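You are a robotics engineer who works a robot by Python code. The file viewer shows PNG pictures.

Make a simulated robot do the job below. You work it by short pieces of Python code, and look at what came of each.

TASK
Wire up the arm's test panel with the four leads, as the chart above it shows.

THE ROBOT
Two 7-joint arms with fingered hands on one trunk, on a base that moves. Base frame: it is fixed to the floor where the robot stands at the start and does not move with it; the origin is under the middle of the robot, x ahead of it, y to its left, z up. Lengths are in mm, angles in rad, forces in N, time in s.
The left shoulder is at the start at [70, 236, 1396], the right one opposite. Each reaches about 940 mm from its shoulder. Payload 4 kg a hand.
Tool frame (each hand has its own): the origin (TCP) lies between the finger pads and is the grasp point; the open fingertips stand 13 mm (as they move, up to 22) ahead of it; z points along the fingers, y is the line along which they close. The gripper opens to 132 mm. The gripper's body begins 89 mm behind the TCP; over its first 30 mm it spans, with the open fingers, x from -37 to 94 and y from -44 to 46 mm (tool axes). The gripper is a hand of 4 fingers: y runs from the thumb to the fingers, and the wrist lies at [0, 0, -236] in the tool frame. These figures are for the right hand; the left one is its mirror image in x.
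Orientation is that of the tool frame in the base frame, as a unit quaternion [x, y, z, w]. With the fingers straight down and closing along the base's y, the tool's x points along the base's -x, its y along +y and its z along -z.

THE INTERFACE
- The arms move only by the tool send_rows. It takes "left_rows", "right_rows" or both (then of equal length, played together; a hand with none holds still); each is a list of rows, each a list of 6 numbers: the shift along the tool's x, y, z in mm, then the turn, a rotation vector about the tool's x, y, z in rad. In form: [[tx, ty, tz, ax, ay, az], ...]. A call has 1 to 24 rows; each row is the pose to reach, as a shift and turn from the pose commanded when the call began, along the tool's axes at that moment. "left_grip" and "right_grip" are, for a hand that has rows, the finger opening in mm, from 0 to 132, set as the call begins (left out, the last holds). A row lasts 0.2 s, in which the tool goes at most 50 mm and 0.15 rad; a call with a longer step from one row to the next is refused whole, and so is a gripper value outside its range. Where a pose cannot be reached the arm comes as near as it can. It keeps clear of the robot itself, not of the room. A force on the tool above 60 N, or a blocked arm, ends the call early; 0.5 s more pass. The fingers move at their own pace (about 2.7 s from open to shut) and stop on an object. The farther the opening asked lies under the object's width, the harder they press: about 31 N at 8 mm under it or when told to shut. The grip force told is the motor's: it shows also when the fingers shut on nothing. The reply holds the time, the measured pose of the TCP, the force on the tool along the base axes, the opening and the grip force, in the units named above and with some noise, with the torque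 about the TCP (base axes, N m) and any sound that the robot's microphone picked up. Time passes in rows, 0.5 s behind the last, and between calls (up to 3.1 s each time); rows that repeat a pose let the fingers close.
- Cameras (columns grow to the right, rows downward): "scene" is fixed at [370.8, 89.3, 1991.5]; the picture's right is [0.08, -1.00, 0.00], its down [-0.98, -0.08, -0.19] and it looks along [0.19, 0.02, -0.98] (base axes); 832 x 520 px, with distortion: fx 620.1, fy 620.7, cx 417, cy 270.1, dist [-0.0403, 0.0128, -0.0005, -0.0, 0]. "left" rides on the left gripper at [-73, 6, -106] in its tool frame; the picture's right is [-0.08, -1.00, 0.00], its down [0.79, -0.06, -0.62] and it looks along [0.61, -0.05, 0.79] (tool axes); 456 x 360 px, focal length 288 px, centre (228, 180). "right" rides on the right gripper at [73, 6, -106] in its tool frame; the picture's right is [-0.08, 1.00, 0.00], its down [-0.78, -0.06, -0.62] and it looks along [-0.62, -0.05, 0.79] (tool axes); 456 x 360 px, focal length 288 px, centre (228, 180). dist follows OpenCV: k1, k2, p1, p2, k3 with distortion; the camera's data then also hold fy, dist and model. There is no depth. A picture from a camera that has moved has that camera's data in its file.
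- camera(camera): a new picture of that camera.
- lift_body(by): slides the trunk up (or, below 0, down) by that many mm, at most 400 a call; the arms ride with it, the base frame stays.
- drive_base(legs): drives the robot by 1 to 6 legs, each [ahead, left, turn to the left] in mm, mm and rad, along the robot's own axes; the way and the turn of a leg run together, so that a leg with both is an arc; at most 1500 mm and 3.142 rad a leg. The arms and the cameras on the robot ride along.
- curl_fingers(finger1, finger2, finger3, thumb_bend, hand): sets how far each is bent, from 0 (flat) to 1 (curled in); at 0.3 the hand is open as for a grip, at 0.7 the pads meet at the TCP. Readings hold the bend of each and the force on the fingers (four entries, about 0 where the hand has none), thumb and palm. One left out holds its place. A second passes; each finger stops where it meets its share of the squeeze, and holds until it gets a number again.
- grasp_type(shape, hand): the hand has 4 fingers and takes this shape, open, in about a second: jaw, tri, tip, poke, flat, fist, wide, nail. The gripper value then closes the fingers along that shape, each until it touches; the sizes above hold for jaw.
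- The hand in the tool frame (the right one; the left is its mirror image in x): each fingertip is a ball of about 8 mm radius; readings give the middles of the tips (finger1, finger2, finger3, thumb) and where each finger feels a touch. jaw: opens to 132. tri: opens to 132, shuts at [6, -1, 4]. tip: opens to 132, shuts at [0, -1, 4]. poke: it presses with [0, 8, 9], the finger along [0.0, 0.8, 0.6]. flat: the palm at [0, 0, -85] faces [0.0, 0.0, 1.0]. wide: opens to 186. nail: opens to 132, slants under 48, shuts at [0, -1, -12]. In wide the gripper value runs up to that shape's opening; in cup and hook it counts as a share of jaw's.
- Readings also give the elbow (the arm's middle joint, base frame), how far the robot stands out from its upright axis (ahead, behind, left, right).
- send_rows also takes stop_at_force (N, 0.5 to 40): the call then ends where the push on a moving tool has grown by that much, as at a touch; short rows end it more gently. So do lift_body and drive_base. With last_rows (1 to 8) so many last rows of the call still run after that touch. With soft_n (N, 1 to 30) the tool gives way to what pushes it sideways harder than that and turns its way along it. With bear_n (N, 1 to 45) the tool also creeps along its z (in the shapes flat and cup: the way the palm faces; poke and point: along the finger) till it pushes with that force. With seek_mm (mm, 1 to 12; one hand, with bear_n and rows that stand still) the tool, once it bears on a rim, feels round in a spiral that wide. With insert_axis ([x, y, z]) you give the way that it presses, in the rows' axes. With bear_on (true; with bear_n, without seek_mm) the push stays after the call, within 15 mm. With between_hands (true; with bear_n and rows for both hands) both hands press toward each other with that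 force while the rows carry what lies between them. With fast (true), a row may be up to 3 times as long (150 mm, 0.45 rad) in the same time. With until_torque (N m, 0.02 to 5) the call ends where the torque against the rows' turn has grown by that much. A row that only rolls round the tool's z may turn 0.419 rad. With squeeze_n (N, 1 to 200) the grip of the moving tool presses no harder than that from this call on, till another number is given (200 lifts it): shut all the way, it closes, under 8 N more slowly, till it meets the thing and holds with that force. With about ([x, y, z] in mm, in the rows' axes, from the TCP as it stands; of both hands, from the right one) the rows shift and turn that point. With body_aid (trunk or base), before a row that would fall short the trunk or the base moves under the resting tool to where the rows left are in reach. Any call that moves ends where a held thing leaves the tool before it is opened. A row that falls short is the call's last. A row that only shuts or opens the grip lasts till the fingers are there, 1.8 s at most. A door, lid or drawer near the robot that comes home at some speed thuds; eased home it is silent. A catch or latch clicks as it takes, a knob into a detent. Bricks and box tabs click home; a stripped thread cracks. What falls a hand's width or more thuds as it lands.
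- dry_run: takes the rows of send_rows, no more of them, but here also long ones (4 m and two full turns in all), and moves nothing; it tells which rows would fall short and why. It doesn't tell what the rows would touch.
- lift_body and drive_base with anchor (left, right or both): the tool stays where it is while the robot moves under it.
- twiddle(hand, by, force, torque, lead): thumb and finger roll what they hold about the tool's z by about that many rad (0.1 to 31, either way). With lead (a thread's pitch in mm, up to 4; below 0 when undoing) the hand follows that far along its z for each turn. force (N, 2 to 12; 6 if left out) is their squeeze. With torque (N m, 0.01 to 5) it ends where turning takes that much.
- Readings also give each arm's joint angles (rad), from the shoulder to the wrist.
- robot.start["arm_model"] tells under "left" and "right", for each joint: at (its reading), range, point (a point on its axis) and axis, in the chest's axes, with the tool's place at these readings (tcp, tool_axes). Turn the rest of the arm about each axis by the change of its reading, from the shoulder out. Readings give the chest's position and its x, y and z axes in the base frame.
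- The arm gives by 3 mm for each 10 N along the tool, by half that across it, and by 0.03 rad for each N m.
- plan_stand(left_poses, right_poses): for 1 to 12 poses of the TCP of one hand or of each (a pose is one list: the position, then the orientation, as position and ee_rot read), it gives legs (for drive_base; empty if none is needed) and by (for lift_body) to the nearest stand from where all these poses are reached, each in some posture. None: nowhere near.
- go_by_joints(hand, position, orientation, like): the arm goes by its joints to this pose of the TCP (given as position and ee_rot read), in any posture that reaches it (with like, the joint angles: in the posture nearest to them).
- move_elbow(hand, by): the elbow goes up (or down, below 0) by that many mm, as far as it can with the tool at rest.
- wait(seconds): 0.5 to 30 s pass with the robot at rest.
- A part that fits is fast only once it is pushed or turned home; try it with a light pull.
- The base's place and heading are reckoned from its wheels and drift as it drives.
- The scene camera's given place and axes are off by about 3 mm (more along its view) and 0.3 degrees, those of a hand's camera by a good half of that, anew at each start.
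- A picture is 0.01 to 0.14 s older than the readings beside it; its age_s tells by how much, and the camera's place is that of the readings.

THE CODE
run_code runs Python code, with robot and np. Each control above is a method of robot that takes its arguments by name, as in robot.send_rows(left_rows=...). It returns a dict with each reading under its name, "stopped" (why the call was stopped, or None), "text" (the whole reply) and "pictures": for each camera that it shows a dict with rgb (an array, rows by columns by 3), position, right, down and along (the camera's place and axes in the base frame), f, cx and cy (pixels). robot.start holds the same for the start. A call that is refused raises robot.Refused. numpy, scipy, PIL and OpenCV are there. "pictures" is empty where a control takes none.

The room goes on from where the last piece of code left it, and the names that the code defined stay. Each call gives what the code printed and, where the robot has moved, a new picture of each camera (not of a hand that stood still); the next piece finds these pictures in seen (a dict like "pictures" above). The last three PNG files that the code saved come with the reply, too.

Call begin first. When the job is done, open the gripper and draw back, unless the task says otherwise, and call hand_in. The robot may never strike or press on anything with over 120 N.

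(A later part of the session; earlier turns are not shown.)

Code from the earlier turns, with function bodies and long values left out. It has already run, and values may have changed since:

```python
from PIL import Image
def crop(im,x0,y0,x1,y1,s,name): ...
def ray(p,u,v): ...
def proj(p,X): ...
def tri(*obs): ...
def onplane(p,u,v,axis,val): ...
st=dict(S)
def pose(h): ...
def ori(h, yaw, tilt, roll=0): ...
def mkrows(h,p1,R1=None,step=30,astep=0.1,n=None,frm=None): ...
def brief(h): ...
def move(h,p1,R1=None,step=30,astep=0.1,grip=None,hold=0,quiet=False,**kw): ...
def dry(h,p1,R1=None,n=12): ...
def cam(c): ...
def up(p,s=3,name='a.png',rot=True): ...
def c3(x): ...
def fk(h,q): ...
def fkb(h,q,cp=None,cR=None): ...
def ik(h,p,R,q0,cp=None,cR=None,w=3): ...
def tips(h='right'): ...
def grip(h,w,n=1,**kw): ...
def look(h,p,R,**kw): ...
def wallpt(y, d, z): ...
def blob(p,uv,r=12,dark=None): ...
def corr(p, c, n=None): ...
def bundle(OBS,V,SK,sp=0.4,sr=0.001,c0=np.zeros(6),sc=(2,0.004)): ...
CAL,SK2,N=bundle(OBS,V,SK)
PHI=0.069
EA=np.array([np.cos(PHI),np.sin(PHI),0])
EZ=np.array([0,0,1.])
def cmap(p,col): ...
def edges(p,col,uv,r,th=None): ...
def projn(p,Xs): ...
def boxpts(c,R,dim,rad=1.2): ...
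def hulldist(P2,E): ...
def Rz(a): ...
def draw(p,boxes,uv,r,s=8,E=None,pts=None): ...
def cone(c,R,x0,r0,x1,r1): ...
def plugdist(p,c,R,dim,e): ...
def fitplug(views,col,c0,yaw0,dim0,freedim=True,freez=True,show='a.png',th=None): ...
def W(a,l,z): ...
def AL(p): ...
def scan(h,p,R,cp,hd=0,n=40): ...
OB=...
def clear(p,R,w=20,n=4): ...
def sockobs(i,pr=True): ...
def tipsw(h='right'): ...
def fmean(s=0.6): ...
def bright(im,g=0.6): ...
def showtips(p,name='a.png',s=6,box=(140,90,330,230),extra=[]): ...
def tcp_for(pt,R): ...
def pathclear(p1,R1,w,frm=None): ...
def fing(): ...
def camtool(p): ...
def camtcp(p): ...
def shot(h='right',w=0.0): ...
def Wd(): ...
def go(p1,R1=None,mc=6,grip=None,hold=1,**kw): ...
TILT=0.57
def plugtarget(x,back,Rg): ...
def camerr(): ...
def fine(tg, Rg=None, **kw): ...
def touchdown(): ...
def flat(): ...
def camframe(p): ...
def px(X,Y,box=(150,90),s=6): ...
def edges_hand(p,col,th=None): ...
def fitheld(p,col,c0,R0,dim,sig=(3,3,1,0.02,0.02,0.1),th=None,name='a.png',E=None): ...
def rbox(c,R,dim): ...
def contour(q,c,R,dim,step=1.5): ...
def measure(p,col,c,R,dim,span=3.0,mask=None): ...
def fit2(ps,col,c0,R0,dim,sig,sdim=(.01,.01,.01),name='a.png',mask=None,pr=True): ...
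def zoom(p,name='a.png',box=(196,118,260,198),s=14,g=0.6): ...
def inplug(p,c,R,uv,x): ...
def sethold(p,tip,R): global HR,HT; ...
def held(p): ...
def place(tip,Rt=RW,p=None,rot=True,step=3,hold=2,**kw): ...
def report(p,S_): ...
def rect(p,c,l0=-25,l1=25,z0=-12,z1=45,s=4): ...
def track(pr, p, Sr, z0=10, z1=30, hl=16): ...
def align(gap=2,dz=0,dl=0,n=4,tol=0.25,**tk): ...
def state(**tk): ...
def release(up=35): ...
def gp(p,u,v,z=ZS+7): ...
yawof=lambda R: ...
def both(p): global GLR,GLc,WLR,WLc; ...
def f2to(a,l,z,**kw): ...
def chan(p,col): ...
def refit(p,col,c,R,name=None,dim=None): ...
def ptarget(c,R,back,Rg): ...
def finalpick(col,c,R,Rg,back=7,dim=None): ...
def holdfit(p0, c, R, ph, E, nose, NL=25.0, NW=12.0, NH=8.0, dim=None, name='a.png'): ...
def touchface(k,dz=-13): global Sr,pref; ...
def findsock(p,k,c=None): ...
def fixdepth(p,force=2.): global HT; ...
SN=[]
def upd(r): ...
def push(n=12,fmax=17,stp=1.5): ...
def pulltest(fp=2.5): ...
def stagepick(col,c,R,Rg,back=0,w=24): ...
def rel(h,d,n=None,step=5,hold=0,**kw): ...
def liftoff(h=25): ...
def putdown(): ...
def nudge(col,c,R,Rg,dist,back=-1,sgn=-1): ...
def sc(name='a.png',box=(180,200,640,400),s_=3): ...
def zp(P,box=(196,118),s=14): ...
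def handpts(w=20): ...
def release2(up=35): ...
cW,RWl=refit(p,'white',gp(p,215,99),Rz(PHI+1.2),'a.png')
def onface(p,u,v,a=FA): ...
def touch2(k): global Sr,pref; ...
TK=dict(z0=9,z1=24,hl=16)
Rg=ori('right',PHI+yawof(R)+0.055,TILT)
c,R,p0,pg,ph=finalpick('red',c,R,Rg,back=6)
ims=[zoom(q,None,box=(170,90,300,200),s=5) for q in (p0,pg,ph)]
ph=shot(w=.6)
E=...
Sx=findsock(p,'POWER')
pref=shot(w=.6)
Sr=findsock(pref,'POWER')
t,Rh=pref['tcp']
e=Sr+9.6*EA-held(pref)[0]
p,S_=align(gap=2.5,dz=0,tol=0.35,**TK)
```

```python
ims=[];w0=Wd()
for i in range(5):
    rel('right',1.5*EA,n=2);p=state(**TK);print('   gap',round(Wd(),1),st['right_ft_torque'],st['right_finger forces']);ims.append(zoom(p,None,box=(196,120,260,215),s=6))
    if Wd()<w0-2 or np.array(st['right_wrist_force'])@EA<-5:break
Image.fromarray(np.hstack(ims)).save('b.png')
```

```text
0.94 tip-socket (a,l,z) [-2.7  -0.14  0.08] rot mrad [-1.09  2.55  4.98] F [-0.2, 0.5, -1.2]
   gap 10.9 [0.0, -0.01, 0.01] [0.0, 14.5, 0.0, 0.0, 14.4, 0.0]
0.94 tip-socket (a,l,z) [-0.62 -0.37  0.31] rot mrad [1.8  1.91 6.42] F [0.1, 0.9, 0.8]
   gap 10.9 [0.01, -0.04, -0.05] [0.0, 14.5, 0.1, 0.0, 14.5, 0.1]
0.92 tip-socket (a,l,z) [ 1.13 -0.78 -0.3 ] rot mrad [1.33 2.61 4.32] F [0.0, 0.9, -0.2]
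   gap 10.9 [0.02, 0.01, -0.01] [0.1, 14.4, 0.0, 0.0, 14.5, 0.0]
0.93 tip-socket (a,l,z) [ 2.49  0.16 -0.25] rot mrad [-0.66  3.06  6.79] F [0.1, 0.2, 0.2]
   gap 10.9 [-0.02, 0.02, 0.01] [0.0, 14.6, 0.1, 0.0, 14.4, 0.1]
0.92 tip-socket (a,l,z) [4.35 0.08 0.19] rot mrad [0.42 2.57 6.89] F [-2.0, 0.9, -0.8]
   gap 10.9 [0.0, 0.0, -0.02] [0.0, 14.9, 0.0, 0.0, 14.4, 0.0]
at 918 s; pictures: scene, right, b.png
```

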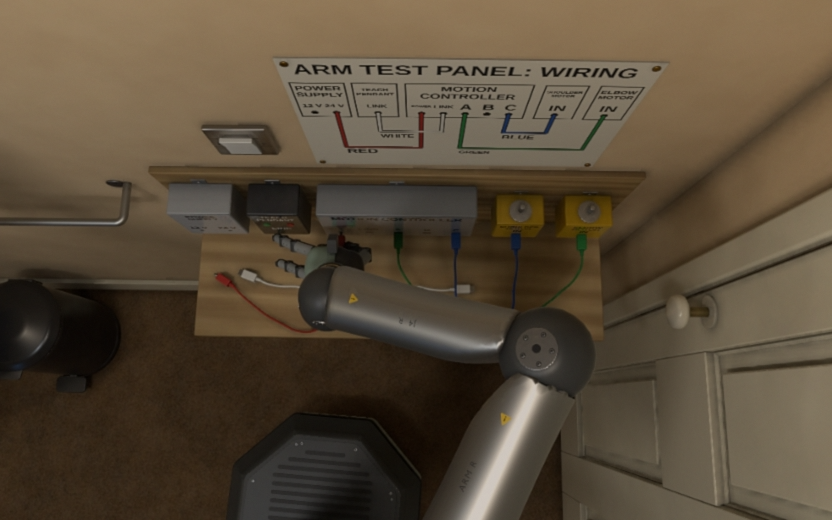

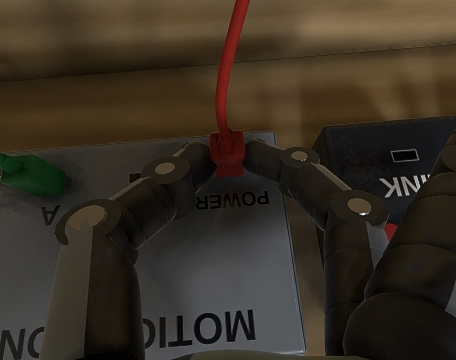

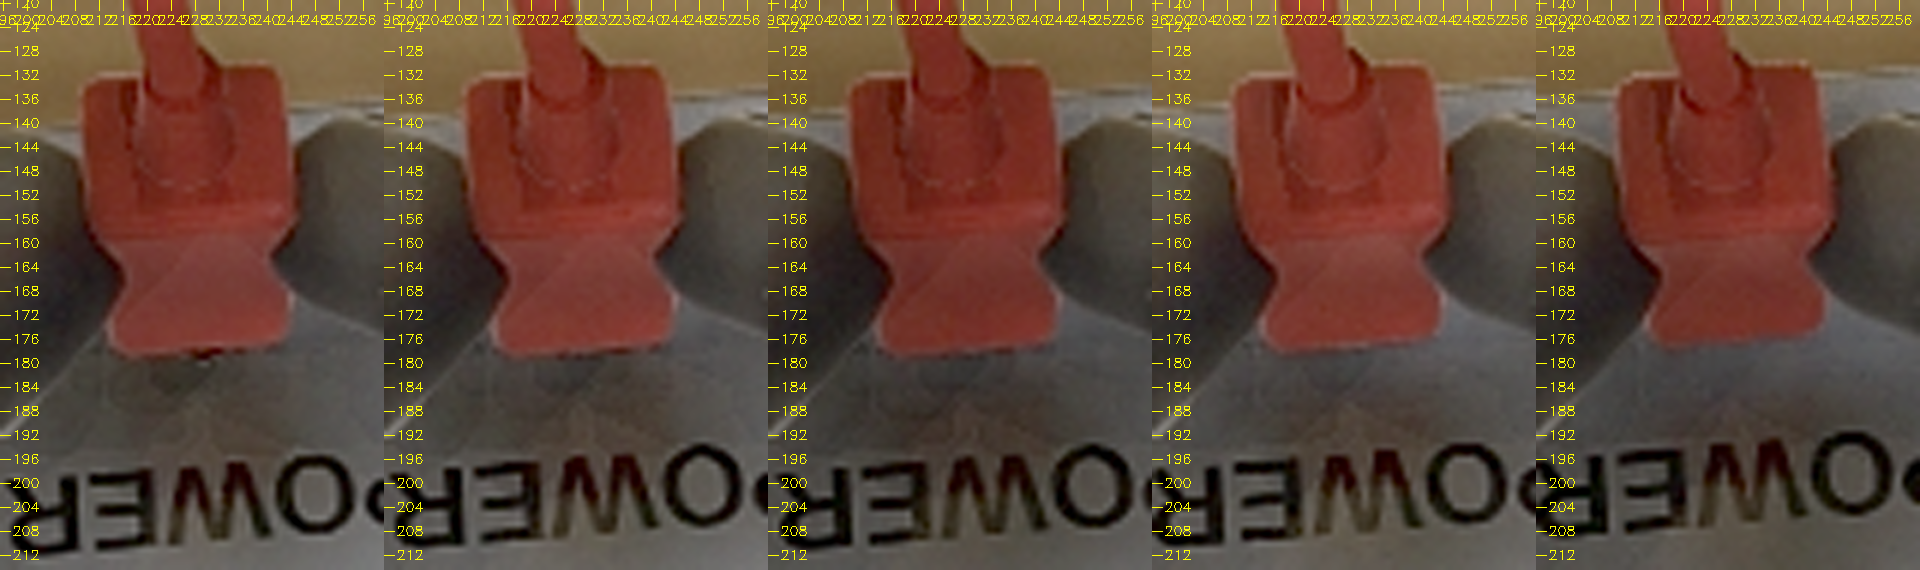

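```python
def push2(n=8,fmax=15,first=np.zeros(3),stp=1.5):
    ims=[];w0=Wd();SN.clear();extra=0
    for i in range(n):
        rel('right',stp*EA+(first if i==0 else 0),n=2);p=state(**TK);ff=st['right_finger forces'];f=np.array(st['right_wrist_force'])
        print('   gap',round(Wd(),1),st['right_ft_torque'],ff,AL(pose('right')[0]));ims.append(zoom(p,None,box=(196,116,260,215),s=5))
        if Wd()<w0-2.2 or np.linalg.norm(f)>fmax or ff[0]>1 or ff[2]>1:break
        if SN:
            extra+=1
            if extra>2 or (extra>1 and f@EA<-11):break
    Image.fromarray(np.hstack(ims[-6:])).save('b.png')
push2(first=-0.4*EZ)
```

```text
0.91 tip-socket (a,l,z) [4.45 0.02 0.18] rot mrad [-2.32  3.04  5.89] F [-3.1, 0.4, -0.4]
   gap 10.9 [-0.01, 0.05, 0.02] [0.1, 14.9, 0.0, 0.0, 14.4, 0.0] [631.07 204.08 953.  ]
0.91 tip-socket (a,l,z) [ 5.76 -0.15 -0.  ] rot mrad [-0.55  3.75  7.27] F [-4.0, 0.9, -0.1]
   gap 10.9 [-0.01, 0.06, 0.06] [0.0, 15.0, 0.0, 0.1, 14.2, 0.0] [632.39 202.78 954.3 ]
0.9 tip-socket (a,l,z) [ 7.14  0.01 -0.75] rot mrad [0.36 6.03 7.35] F [-5.9, 0.7, 1.2]
   gap 10.9 [0.0, 0.04, 0.04] [0.0, 14.9, 0.0, 0.1, 14.5, 0.0] [632.93 203.45 953.4 ]
0.83 tip-socket (a,l,z) [ 6.74 -0.39  0.03] rot mrad [-0.82  6.06  9.1 ] F [-7.1, 0.5, 0.5]
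   gap 10.9 [0.0, 0.02, 0.07] [0.0, 15.4, 0.1, 0.0, 14.3, 0.1] [633.97 202.57 954.5 ]
0.84 tip-socket (a,l,z) [ 7.61 -0.16 -0.02] rot mrad [-1.43  7.64  8.71] F [-8.5, 0.1, 0.9]
   gap 10.9 [-0.02, 0.01, 0.01] [0.0, 15.3, 0.0, 0.0, 14.6, 0.0] [634.49 202.84 954.6 ]
0.81 tip-socket (a,l,z) [ 7.76 -0.29 -0.04] rot mrad [-2.33  7.02  9.65] F [-12.6, -0.3, 1.5]
   gap 10.9 [-0.03, 0.03, 0.02] [0.0, 15.5, 0.0, 0.0, 14.6, 0.1] [635.1 204.4 954.1]
  >> heard: snap
0.79 tip-socket (a,l,z) [11.67 -0.08 -0.15] rot mrad [-0.5   8.    9.28] F [-7.8, 0.0, 0.9]
   gap 10.9 [0.04, 0.03, 0.04] [0.0, 15.5, 0.1, 0.0, 14.7, 0.1] [637.89 204.11 954.3 ]
0.79 tip-socket (a,l,z) [14.14 -0.09 -0.65] rot mrad [-0.31  6.08  9.38] F [-9.4, -0.1, 1.6]
   gap 10.9 [-0.01, 0.02, 0.02] [0.0, 15.6, 0.0, 0.1, 14.6, 0.1] [639.03 203.13 954.1 ]
at 928 s; pictures: scene, right, b.png
```

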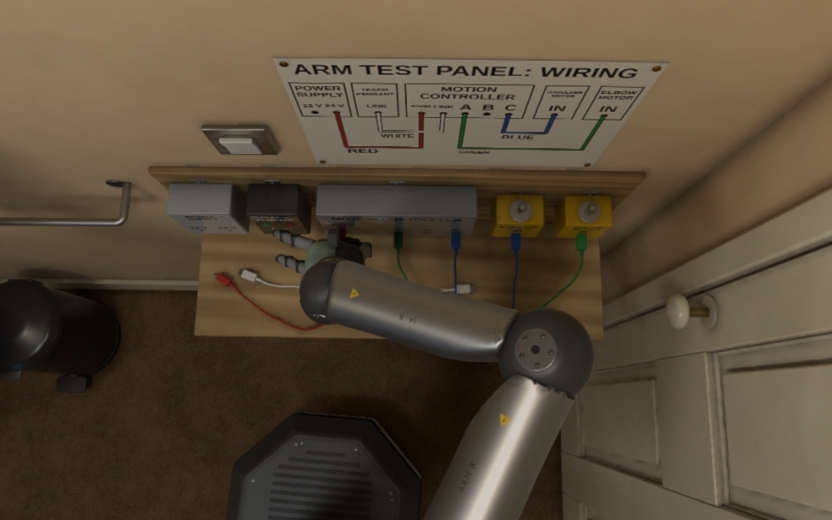

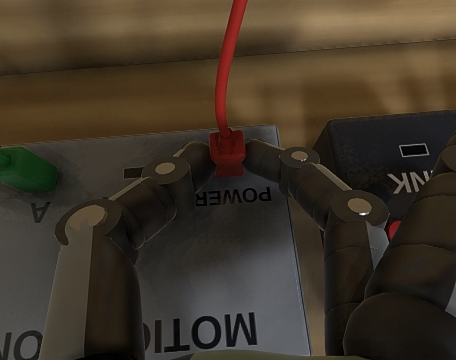

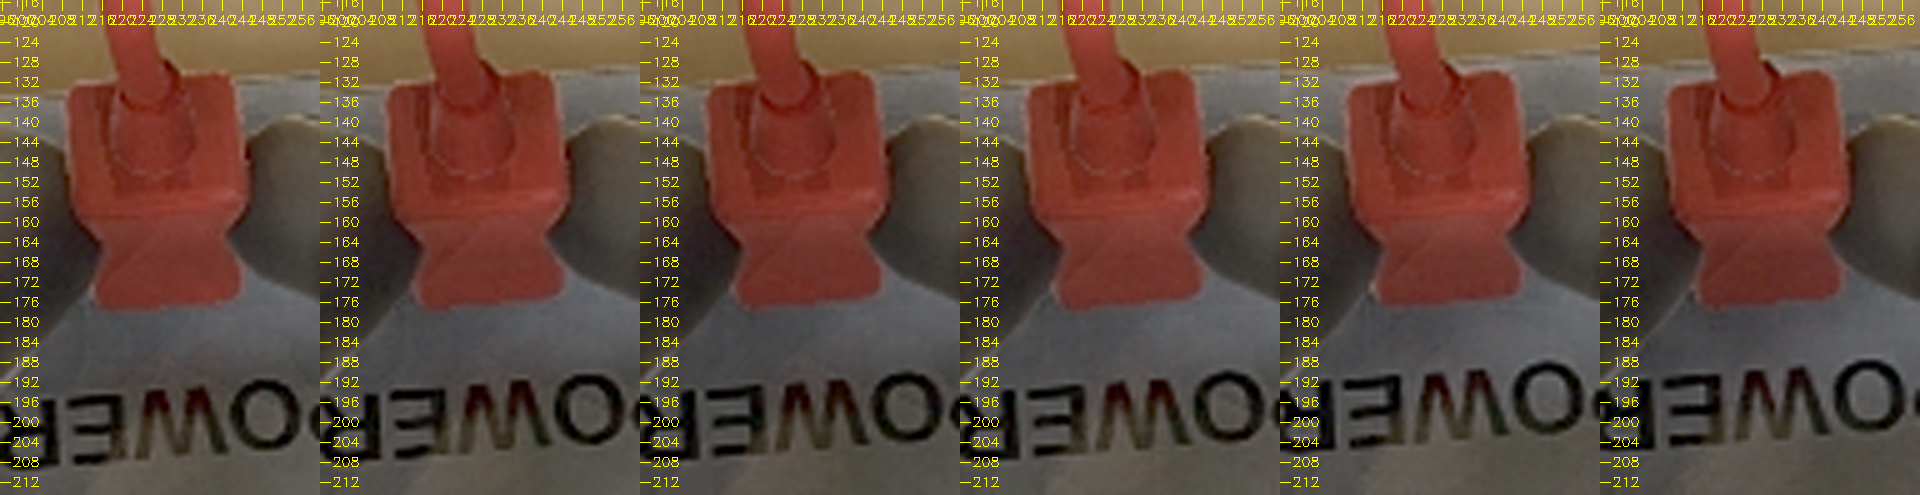

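```python
rel('right',1.2*EA,n=2);p=state(**TK);fing()
pulltest();release2()
OB['p_POWER']=([622,194,938],[661,214,953])
p=shot(w=.5);up(p,2,'b.png',False);s=sc(box=(120,200,580,400))
```

```text
0.8 tip-socket (a,l,z) [14.36 -0.1  -0.65] rot mrad [-0.29  7.19 10.98] F [-10.2, 1.5, 0.7]
w 104.9 gf 15.1 ff [0.0, 15.9, 0.1, 0.1, 14.2, 0.0] touch [None, [-0.4, 7.5, 5.5], None, [0.0, -8.5, 3.4]] tips [-0.3, 13.3, 5.4] [0.0, -14.6, 2.4] F [-10.2, 1.5, 0.7] p [639.22 203.11 954.2 ]
0.8 tip-socket (a,l,z) [14.18  0.03 -0.6 ] rot mrad [-0.22  5.8   8.47] F [-7.8, 0.6, 0.6]
0.8 tip-socket (a,l,z) [14.07  0.09 -0.49] rot mrad [0.96 4.37 7.94] F [-6.2, 0.4, -0.1]
0.79 tip-socket (a,l,z) [12.35  0.04  0.  ] rot mrad [0.35 4.34 8.04] F [-4.2, 0.2, -0.5]
0.79 tip-socket (a,l,z) [11.62 -0.25 -0.15] rot mrad [1.11 3.87 5.72] F [-1.6, 1.3, 0.0]
0.79 tip-socket (a,l,z) [11.34 -0.19 -0.15] rot mrad [1.2  3.39 5.52] F [1.9, 0.7, -0.5]
0.79 tip-socket (a,l,z) [11.39 -0.13 -0.34] rot mrad [0.69 1.06 4.09] F [5.9, 2.2, -0.8]
[ 2.7  1.4 -0.2]
w 116.5 gf 0.0 ff [0.0, 0.0, 0.0, 0.0, 0.0, 0.0] touch None tips [1.1, 25.0, 4.9] [0.5, -26.6, 2.5] F [0.0, 0.7, 0.1] p [637.75 203.51 953.4 ]
[[23.1, 102.8, -11.3], [1.1, 25.0, 4.9], [-23.2, 102.8, -13.2], [0.5, -26.6, 2.5]]
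[-0.4, 0.2, 0.1]
at 942 s; pictures: scene, right, b.png, a.png
```

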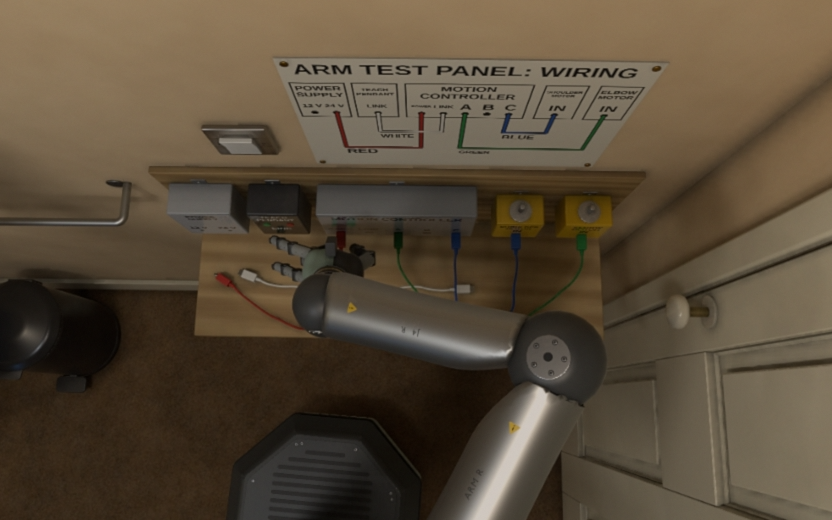

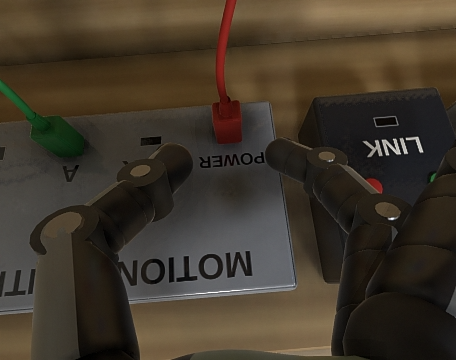

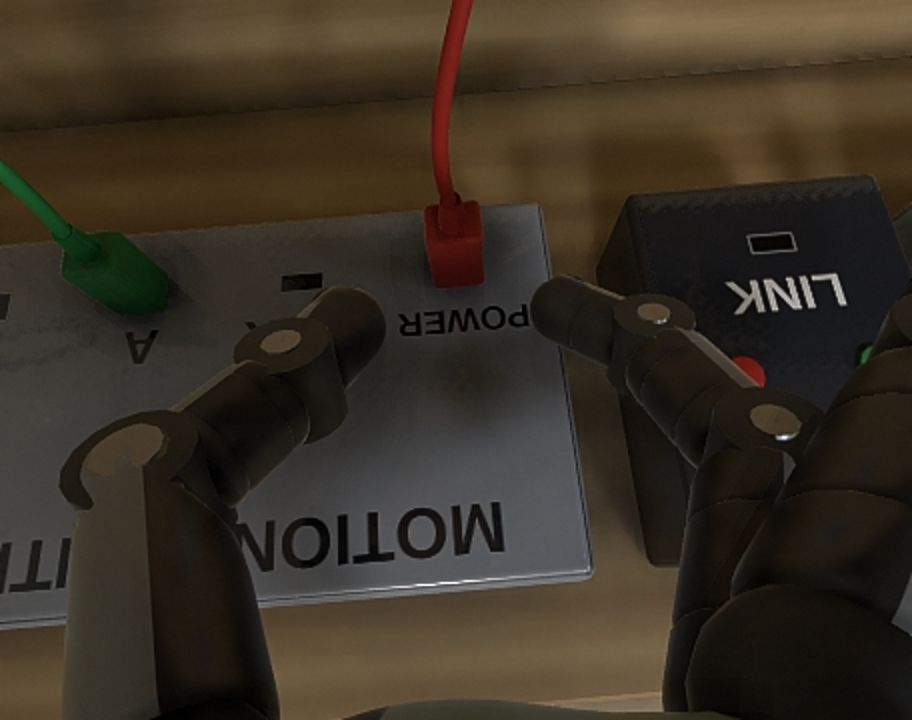

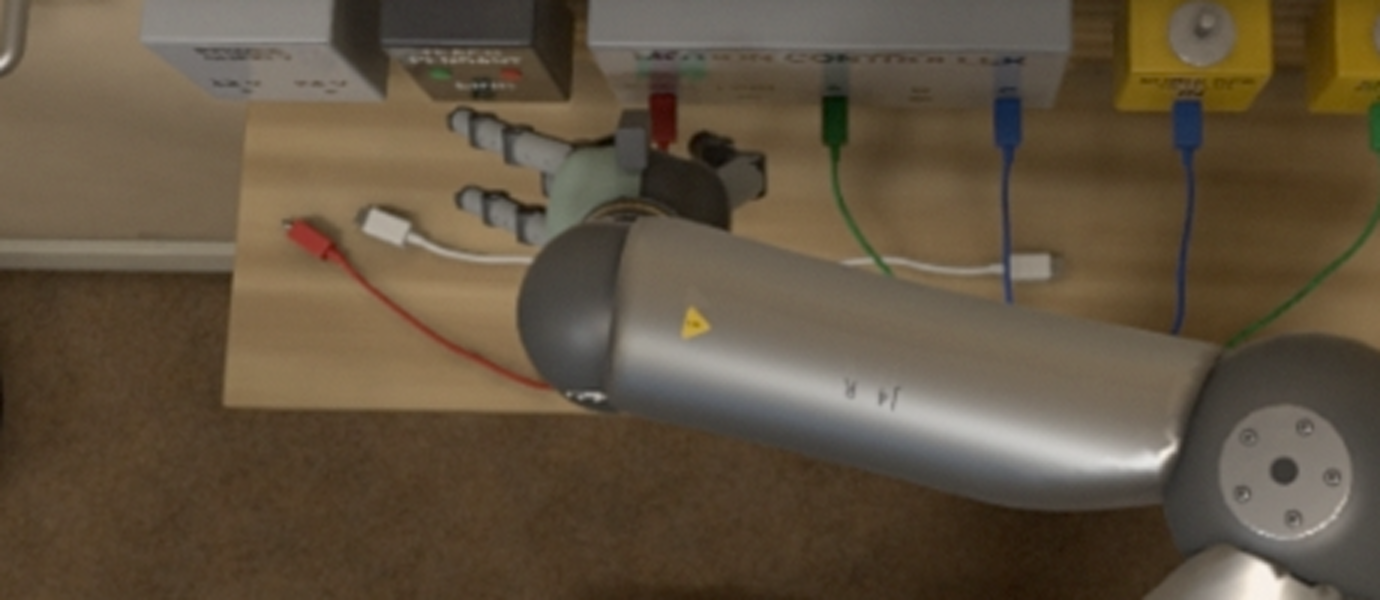

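```python
go(W(585,205,1030),ori('right',PHI+0.0,TILT),step=12)
upd(robot.grasp_type(shape='tip',hand='right'));grip('right',26,2);grip('right',26,2)
go(W(500,330,1010),ori('right',PHI-0.6,TILT),step=20)
go(W(490,340,930),ori('right',PHI-1.0,TILT),step=15,hold=2)
pc1=shot(w=.6);up(pc1,3,'b.png',False)
go(W(480,330,1040),ori('right',PHI-0.3,TILT),step=20)
go(W(440,-10,1060),ori('right',PHI+0.6,TILT),step=30,hold=2)
pc2=shot(w=.6);up(pc2,3,'c.png',False);s=sc(box=(120,200,580,400))
```

```text
at [ 584.6   204.68 1028.2 ] err [-0.4  -0.32 -1.8 ] aerr 0.008 F [ 0.1 -0.5 -0.4] gf 0.0 clr (22.8, 'th', 'p_POWER') J [ 1.9  0.5 -2.   2.2 -1.2 -0.4  1.6]
at [ 499.13  328.37 1009.9 ] err [-0.87 -1.63 -0.1 ] aerr 0.005 F [0.9 0.  0.2] gf 0.1 clr (54.1, 'sp', 'pend') J [ 2.1 -0.3 -2.   1.9 -1.3  0.1  2.7]
  >> right hand out of reach, approached as far as the arm can: row 4 (row 4: the arm would meet the robot's body; short by 14.0 mm and 0.07 rad)
at [495.23 335.76 970.5 ] err [ 5.23 -4.24 40.5 ] aerr 0.205 F [-0.3 -0.6  0.3] gf 0.1 clr (67.5, 'sp', 'ps') J [ 2.  -0.4 -2.   1.8 -1.4  0.1  2.8]
at [ 479.09  329.95 1040.2 ] err [-0.91 -0.05  0.2 ] aerr 0.003 F [-0.4 -0.2  0.5] gf 0.0 clr (74.5, 'sp', 'ps') J [ 2.2 -0.2 -2.   2.2 -1.3 -0.   2.6]
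  >> right hand out of reach, approached as far as the arm can: row 4 (row 4: joint 4, 5 at its end (1 is at the shoulder); short by 11.0 mm and 0.035 rad)
at [ 469.09  227.4  1046.3 ] err [ 29.09 237.4  -13.7 ] aerr 0.629 F [-0.5  0.   0.4] gf 0.0 clr (133.5, 'sp', 'ps') J [ 2.   0.2 -1.9  2.5 -1.5 -0.4  2.2]
at 955 s; pictures: scene, right, b.png, c.png, a.png
```

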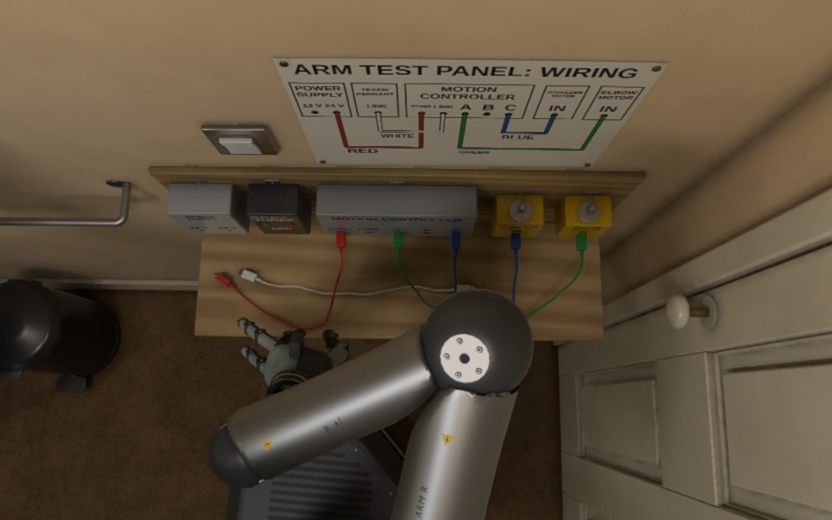

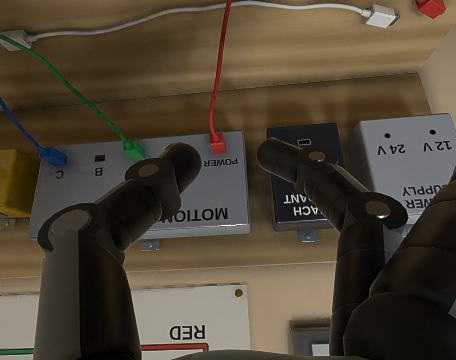

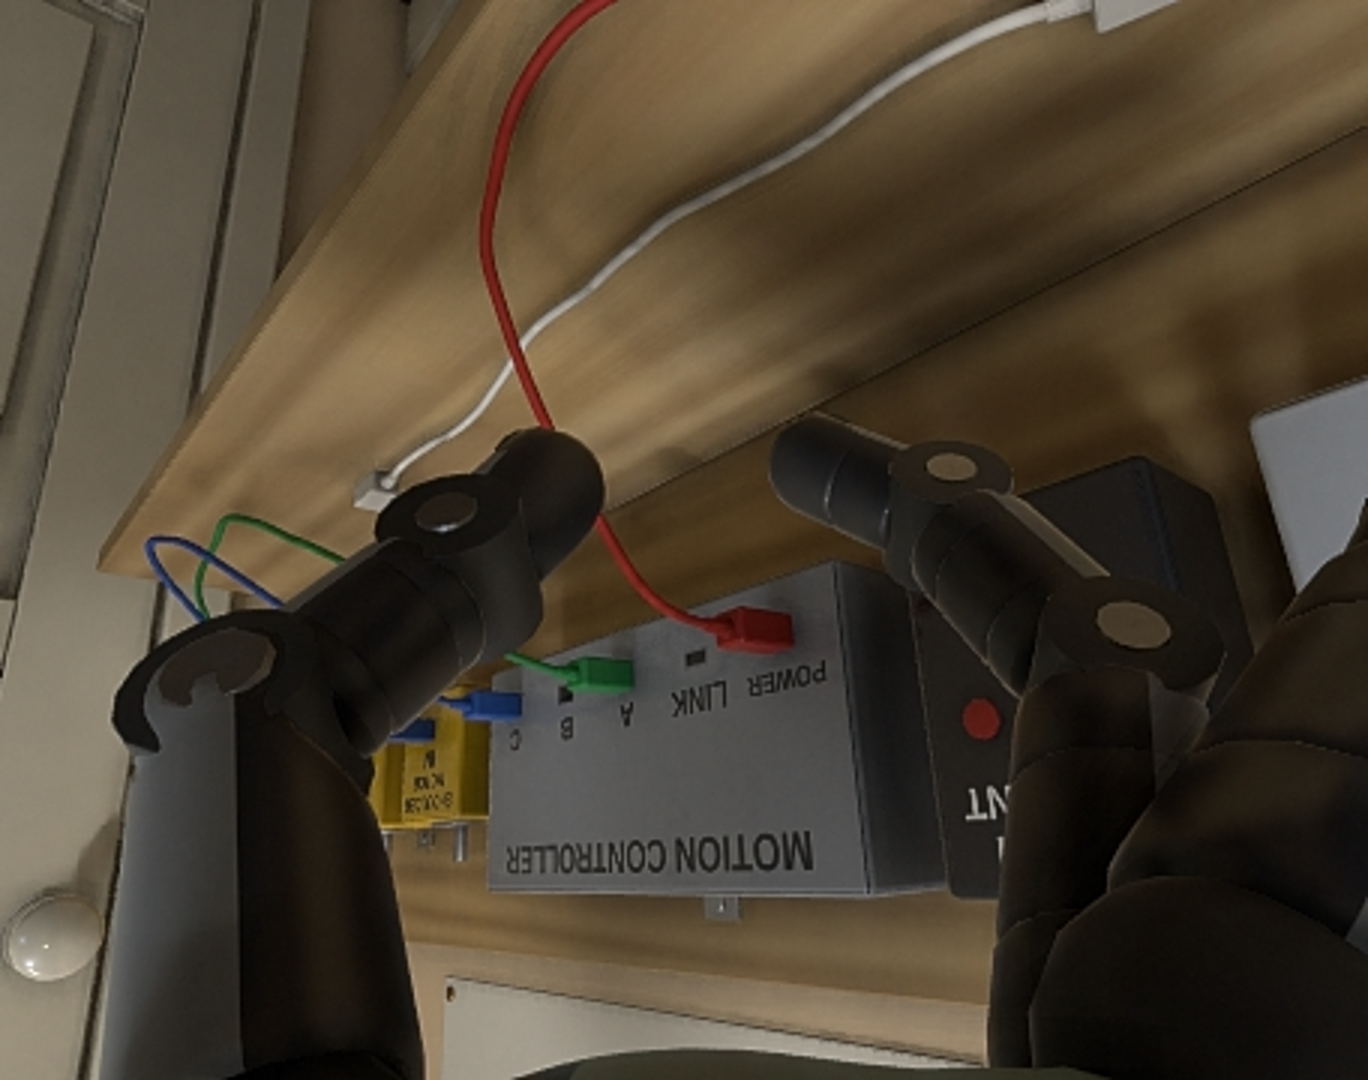

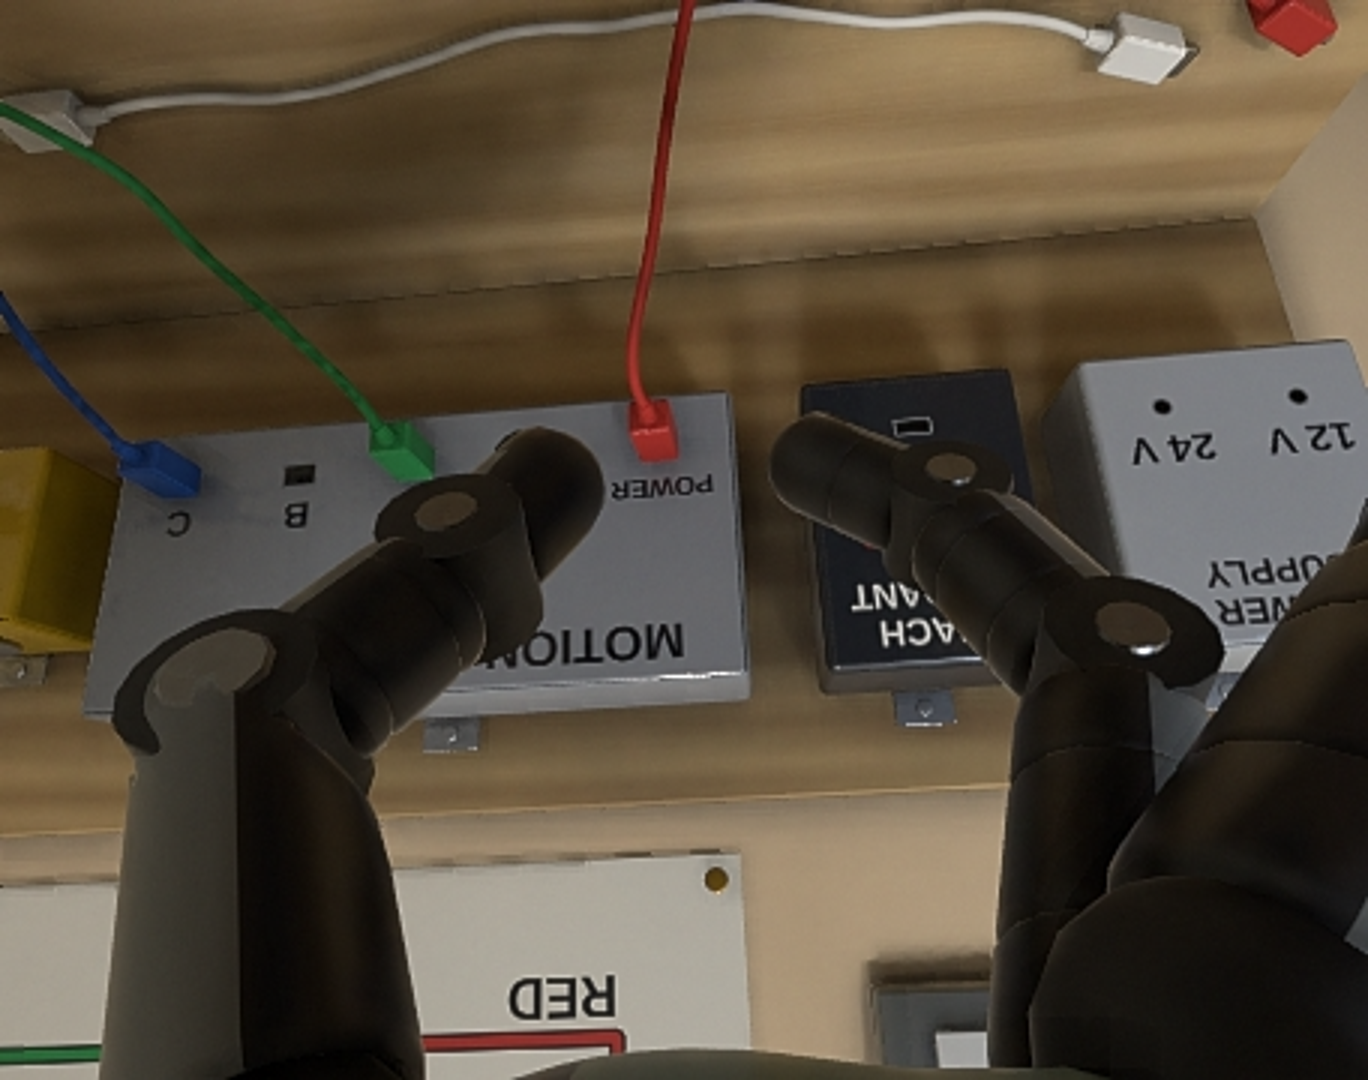

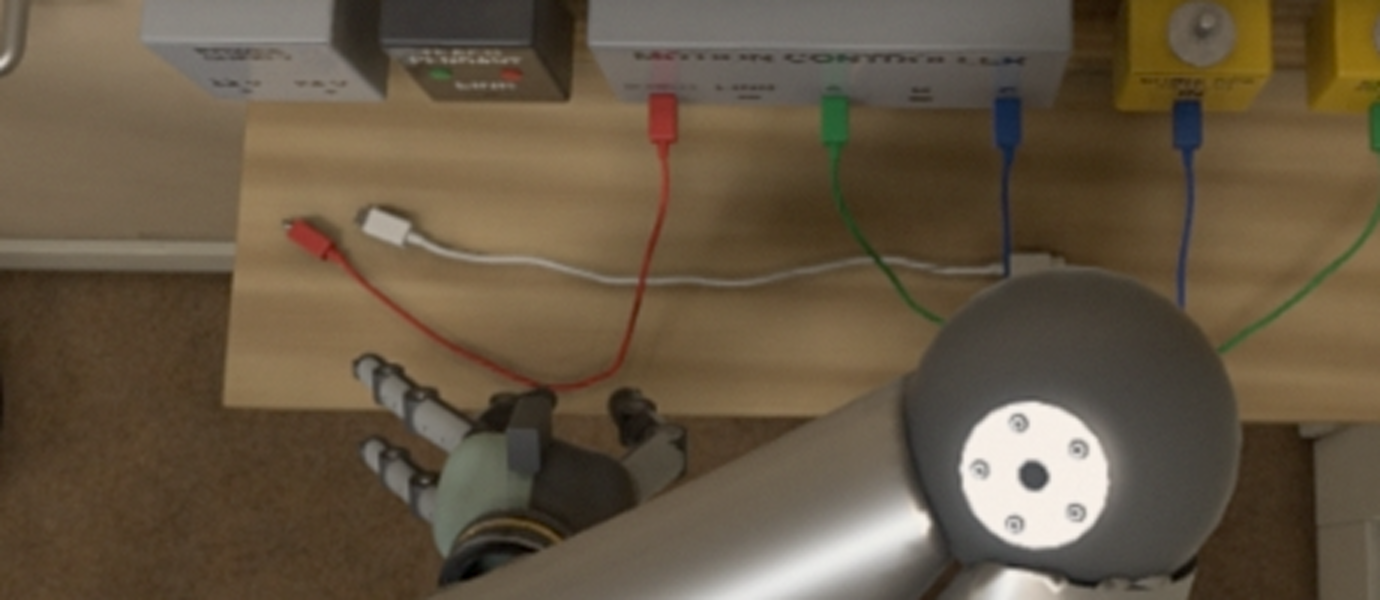

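```python
def curve3(spts,p,ppts):
    q=corr(p,CAL);P=np.array([(c3(u),c3(v)) for u,v in ppts],float)
    D=np.vstack([np.linspace(P[i],P[i+1],30) for i in range(len(P)-1)]);out=[]
    for u,v in spts:
        zs=np.arange(820,955,1.);X=np.array([onplane(s,120+c3(u),200+c3(v),2,z) for z in zs])
        uv=np.array([proj(q,x) for x in X]) if 'proj' in globals() else projn(camframe(p)[0],X)
        d=np.min(np.linalg.norm(uv[:,None,:2]-D[None],axis=2),axis=1);i=d.argmin();out.append(np.r_[AL(X[i]),d[i]])
    return np.array(out)
RC=curve3([(666,180),(657,225),(645,275),(633,325),(619,367),(590,381),(550,387),(500,369)],pc1,[(720,627),(680,617),(640,585),(600,520),(550,430),(515,350),(488,260),(490,190),(510,110),(550,45),(605,0)])
print(RC.round(0))
GC=curve3([(835,180),(855,225),(885,270),(915,308),(938,320)],pc2,[(380,430),(335,380),(270,315),(200,255),(140,185),(80,150),(0,105)]);print(GC.round(0))
for uv in [(385,226),(310,238),(1030,266)]:print(AL(onplane(s,120+c3(uv[0]),200+c3(uv[1]),2,830)))
```

```text
[[602. 197. 936.   0.]
 [578. 204. 919.   0.]
 [552. 213. 896.   0.]
 [526. 224. 864.   0.]
 [504. 235. 835.  11.]
 [496. 255. 825.  15.]
 [487. 272. 869.  11.]
 [501. 309. 839.   0.]]
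[[602.  99. 940.   0.]
 [578.  87. 928.   0.]
 [554.  70. 912.   0.]
 [534.  52. 898.   0.]
 [528.  38. 890.   0.]]
[592.1  389.28 830.  ]
[583.73 436.85 830.  ]
[571.35 -21.46 830.  ]
at 955 s; pictures: none, as the robot has not moved
```

```python
def dens(P):
    P=np.array(P,float);return np.vstack([np.linspace(P[i],P[i+1],8) for i in range(len(P)-1)])
CORD={'red':dens([(633,204,945),(612,202,937),(588,209,917),(562,218,894),(537,229,862),(515,240,835),(505,300,822)]),'green':dens([(633,103,945),(612,103,940),(590,92,928),(565,75,912),(545,57,898),(538,43,890),(522,0,875)])}
def cordclear(p,R,w=24):
    P=handpts(w)+[([x,y,z],10,'palm') for x in(-27,0,30) for y in(-34,0,36) for z in(-95,-115,-135)]
    X=np.array([AL(p+R@np.array(q,float)) for q,r,n in P]);r=np.array([q[1] for q in P]);out={}
    for k,C in CORD.items():
        d=np.linalg.norm(X[:,None]-C[None],axis=2).min(1)-r-2;out[k]=(int(d.min()),P[d.argmin()][2])
    return out
for yaw in(-1.4,-1.1,-0.8):
  for a in (515,540,565):
    print(yaw,a,[(l,)+tuple(v[0] for v in cordclear(ptarget(W(a,l,827),Rz(PHI+yaw-.05),7,ori('right',PHI+yaw,TILT)),ori('right',PHI+yaw,TILT)).values()) for l in (70,85,100,115,130,145)])
Rg=ori('right',PHI+1.27,TILT);print(cordclear(ptarget(cW,RWl,7,Rg),Rg),clear(ptarget(cW,RWl,7,Rg),Rg,24,3))
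```

```text
-1.4 515 [(70, 27, 15), (85, 21, 26), (100, 19, 38), (115, 13, 50), (130, 0, 63), (145, -10, 76)]
-1.4 540 [(70, 9, 8), (85, 1, 21), (100, 0, 34), (115, 0, 47), (130, -5, 59), (145, 0, 72)]
-1.4 565 [(70, -2, 2), (85, -16, 16), (100, -11, 30), (115, -5, 43), (130, 0, 56), (145, -7, 70)]
-1.1 515 [(70, 56, 30), (85, 41, 42), (100, 27, 55), (115, 13, 68), (130, -1, 81), (145, -11, 95)]
-1.1 540 [(70, 43, 22), (85, 35, 35), (100, 20, 48), (115, 6, 62), (130, -7, 75), (145, -5, 88)]
-1.1 565 [(70, 26, 15), (85, 16, 28), (100, 11, 41), (115, -1, 55), (130, -3, 68), (145, -1, 82)]
-0.8 515 [(70, 51, 45), (85, 37, 58), (100, 23, 71), (115, 9, 79), (130, -2, 88), (145, -2, 97)]
-0.8 540 [(70, 51, 34), (85, 36, 47), (100, 22, 55), (115, 7, 64), (130, -6, 73), (145, -6, 84)]
-0.8 565 [(70, 49, 23), (85, 35, 31), (100, 20, 40), (115, 6, 49), (130, -7, 60), (145, -5, 72)]
{'red': (23, 'cam'), 'green': (128, 'wr2')} [(3.2, 'f2', 'shelf'), (3.7, 'th', 'shelf'), (5.0, 'sp', 'shelf')]
at 955 s; pictures: none, as the robot has not moved
```

```python
go(W(540,300,1020),ori('right',PHI+0.5,TILT),step=20)
go(W(570,385,960),Rg,step=15)
go(W(585,388,890),Rg,step=12)
go(ptarget(cW,RWl,7,Rg)+[0,0,20],Rg,step=8,hold=2,grip=23)
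p=shot(w=.6);c,R=refit(p,'white',cW,RWl,'a.png');c,R=refit(p,'white',c,R,'a.png');zoom(p,'b.png',box=(170,70,300,180),s=7,g=0.8);
```

```text
at [ 540.32  299.26 1020.  ] err [ 0.32 -0.74  0.  ] aerr 0.002 F [ 0.5  0.  -0.4] gf 0.0 clr (93.4, 'thk', 'pend') J [ 1.9  0.4 -1.9  2.2 -1.  -0.4  1.2]
at [569.45 385.76 960.4 ] err [-0.55  0.76  0.4 ] aerr 0.002 F [0.8 0.1 0.3] gf 0.1 clr (32.5, 'thk2', 'btn2') J [ 1.7  0.3 -2.   1.8 -0.6 -0.   0.1]
at [585.36 388.17 891.4 ] err [0.36 0.17 1.4 ] aerr 0.002 F [ 0.1 -0.2  0.4] gf 0.0 clr (18.2, 'thk2', 'pend') J [ 1.6  0.3 -2.1  1.7 -0.5 -0.1  0. ]
at [601.36 384.85 854.9 ] err [ 0.63 -0.73 -0.7 ] aerr 0.002 F [ 0.5 -1.3  0.2] gf 0.0 clr (13.3, 'thk2', 'pend') J [ 1.5  0.3 -2.1  1.6 -0.5 -0.  -0.1]
white [604.92 394.62 826.92] yaw 1.234
white [604.92 394.62 826.91] yaw 1.234
at 964 s; pictures: scene, right, a.png, b.png
```

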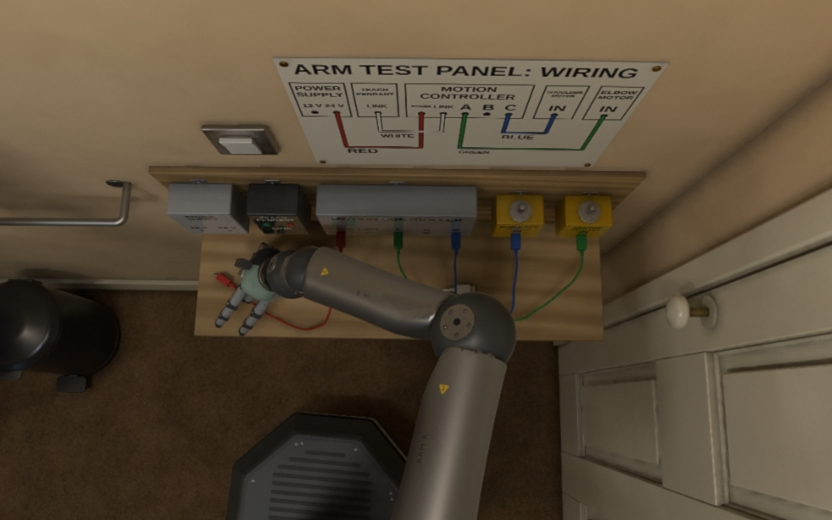

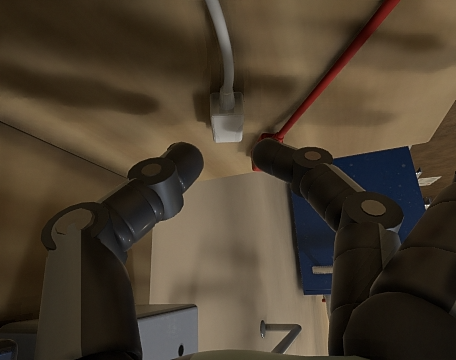

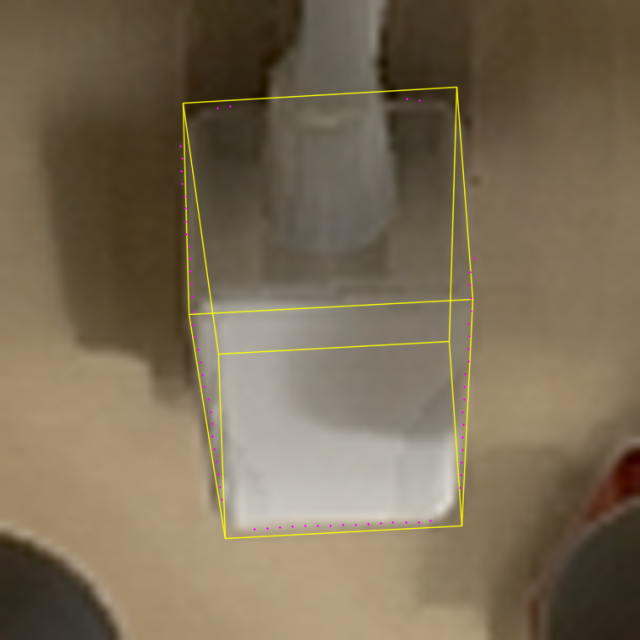

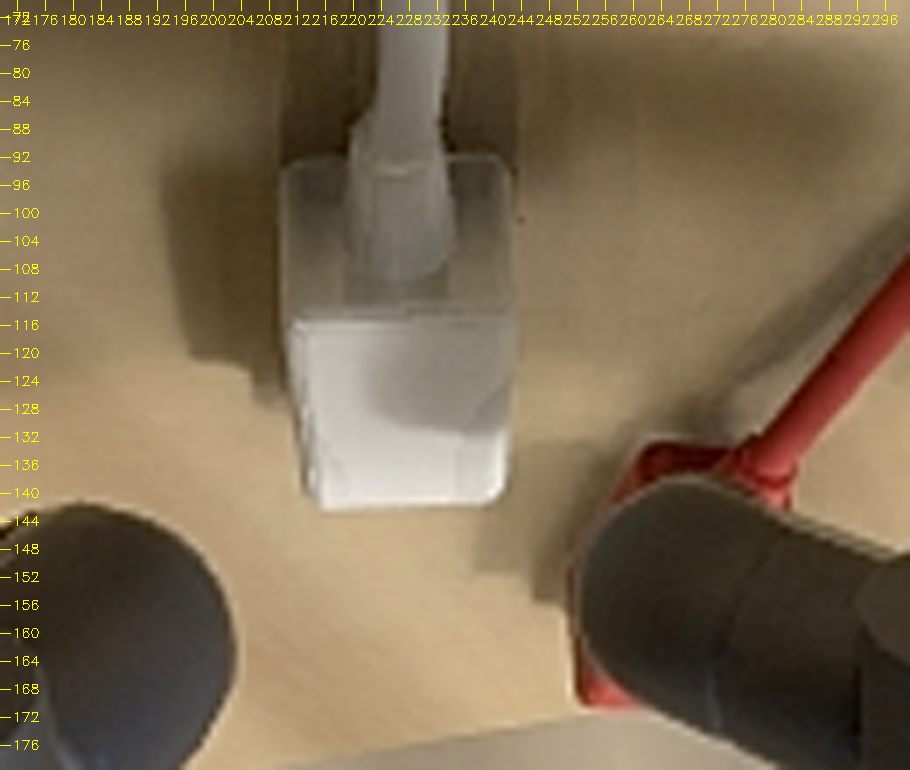

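```python
Rg=ori('right',PHI+1.28,TILT)
fine(ptarget(c,R,6,Rg)+[0,0,15],Rg)
c,R,p0,pg,ph=finalpick('white',c,R,Rg,back=6)
ims=[zoom(q,None,box=(170,90,300,200),s=5,g=0.8) for q in (p0,pg,ph)]
Image.fromarray(np.hstack(ims)).save('b.png')
```

```text
white [603.75 394.45 826.92] yaw 1.215
err [ 0.22 -0.97 -0.43]
  >> stopped in row 13 (right hand): the force on the tool changed by as much as was asked; the commanded pose now lies on the row's line, as far along as the tool got
w 23.1 gf 0.1 ff [0.0, 0.0, 0.1, 0.0, 2.1, 0.0] touch [None, None, None, [6.1, -23.8, 14.0]] tips [-0.2, 18.5, 4.8] [0.3, -21.9, 3.7] F [0.7, -1.0, 1.6] p [600.85 387.6  835.4 ]
white [604.07 394.58 826.95] yaw 1.211
w 12.5 gf 28.5 ff [0.1, 19.9, 0.0, 0.0, 21.2, 0.1] touch [None, [0.0, 5.9, 4.4], None, [0.8, -9.6, 4.7]] tips [-0.2, 10.5, 4.4] [-0.3, -16.7, 2.7] F [0.6, 0.7, 1.8] p [600.67 387.91 835.1 ]
w 12.3 gf 13.7 ff [0.0, 12.8, 0.0, 0.0, 12.8, 0.0] touch [None, [0.2, 5.9, 5.2], None, [0.0, -10.3, 2.6]] tips [0.0, 11.2, 5.5] [-0.3, -16.7, 2.7] F [-0.4, -0.6, 0.2] p [598.1  386.88 849.9 ]
[22.7, 103.6, -12.7] [-22.9, 102.6, -12.5]
w 108.2 gf 13.2 ff [0.0, 12.8, 0.0, 0.1, 12.9, 0.0] touch [None, [0.1, 6.4, 4.8], None, [-0.6, -9.8, 2.6]] tips [0.0, 11.2, 5.5] [-0.3, -16.7, 2.7] F [0.6, -0.3, -0.4] p [598.1  386.88 849.9 ]
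at 977 s; pictures: scene, right, a.png, b.png
```

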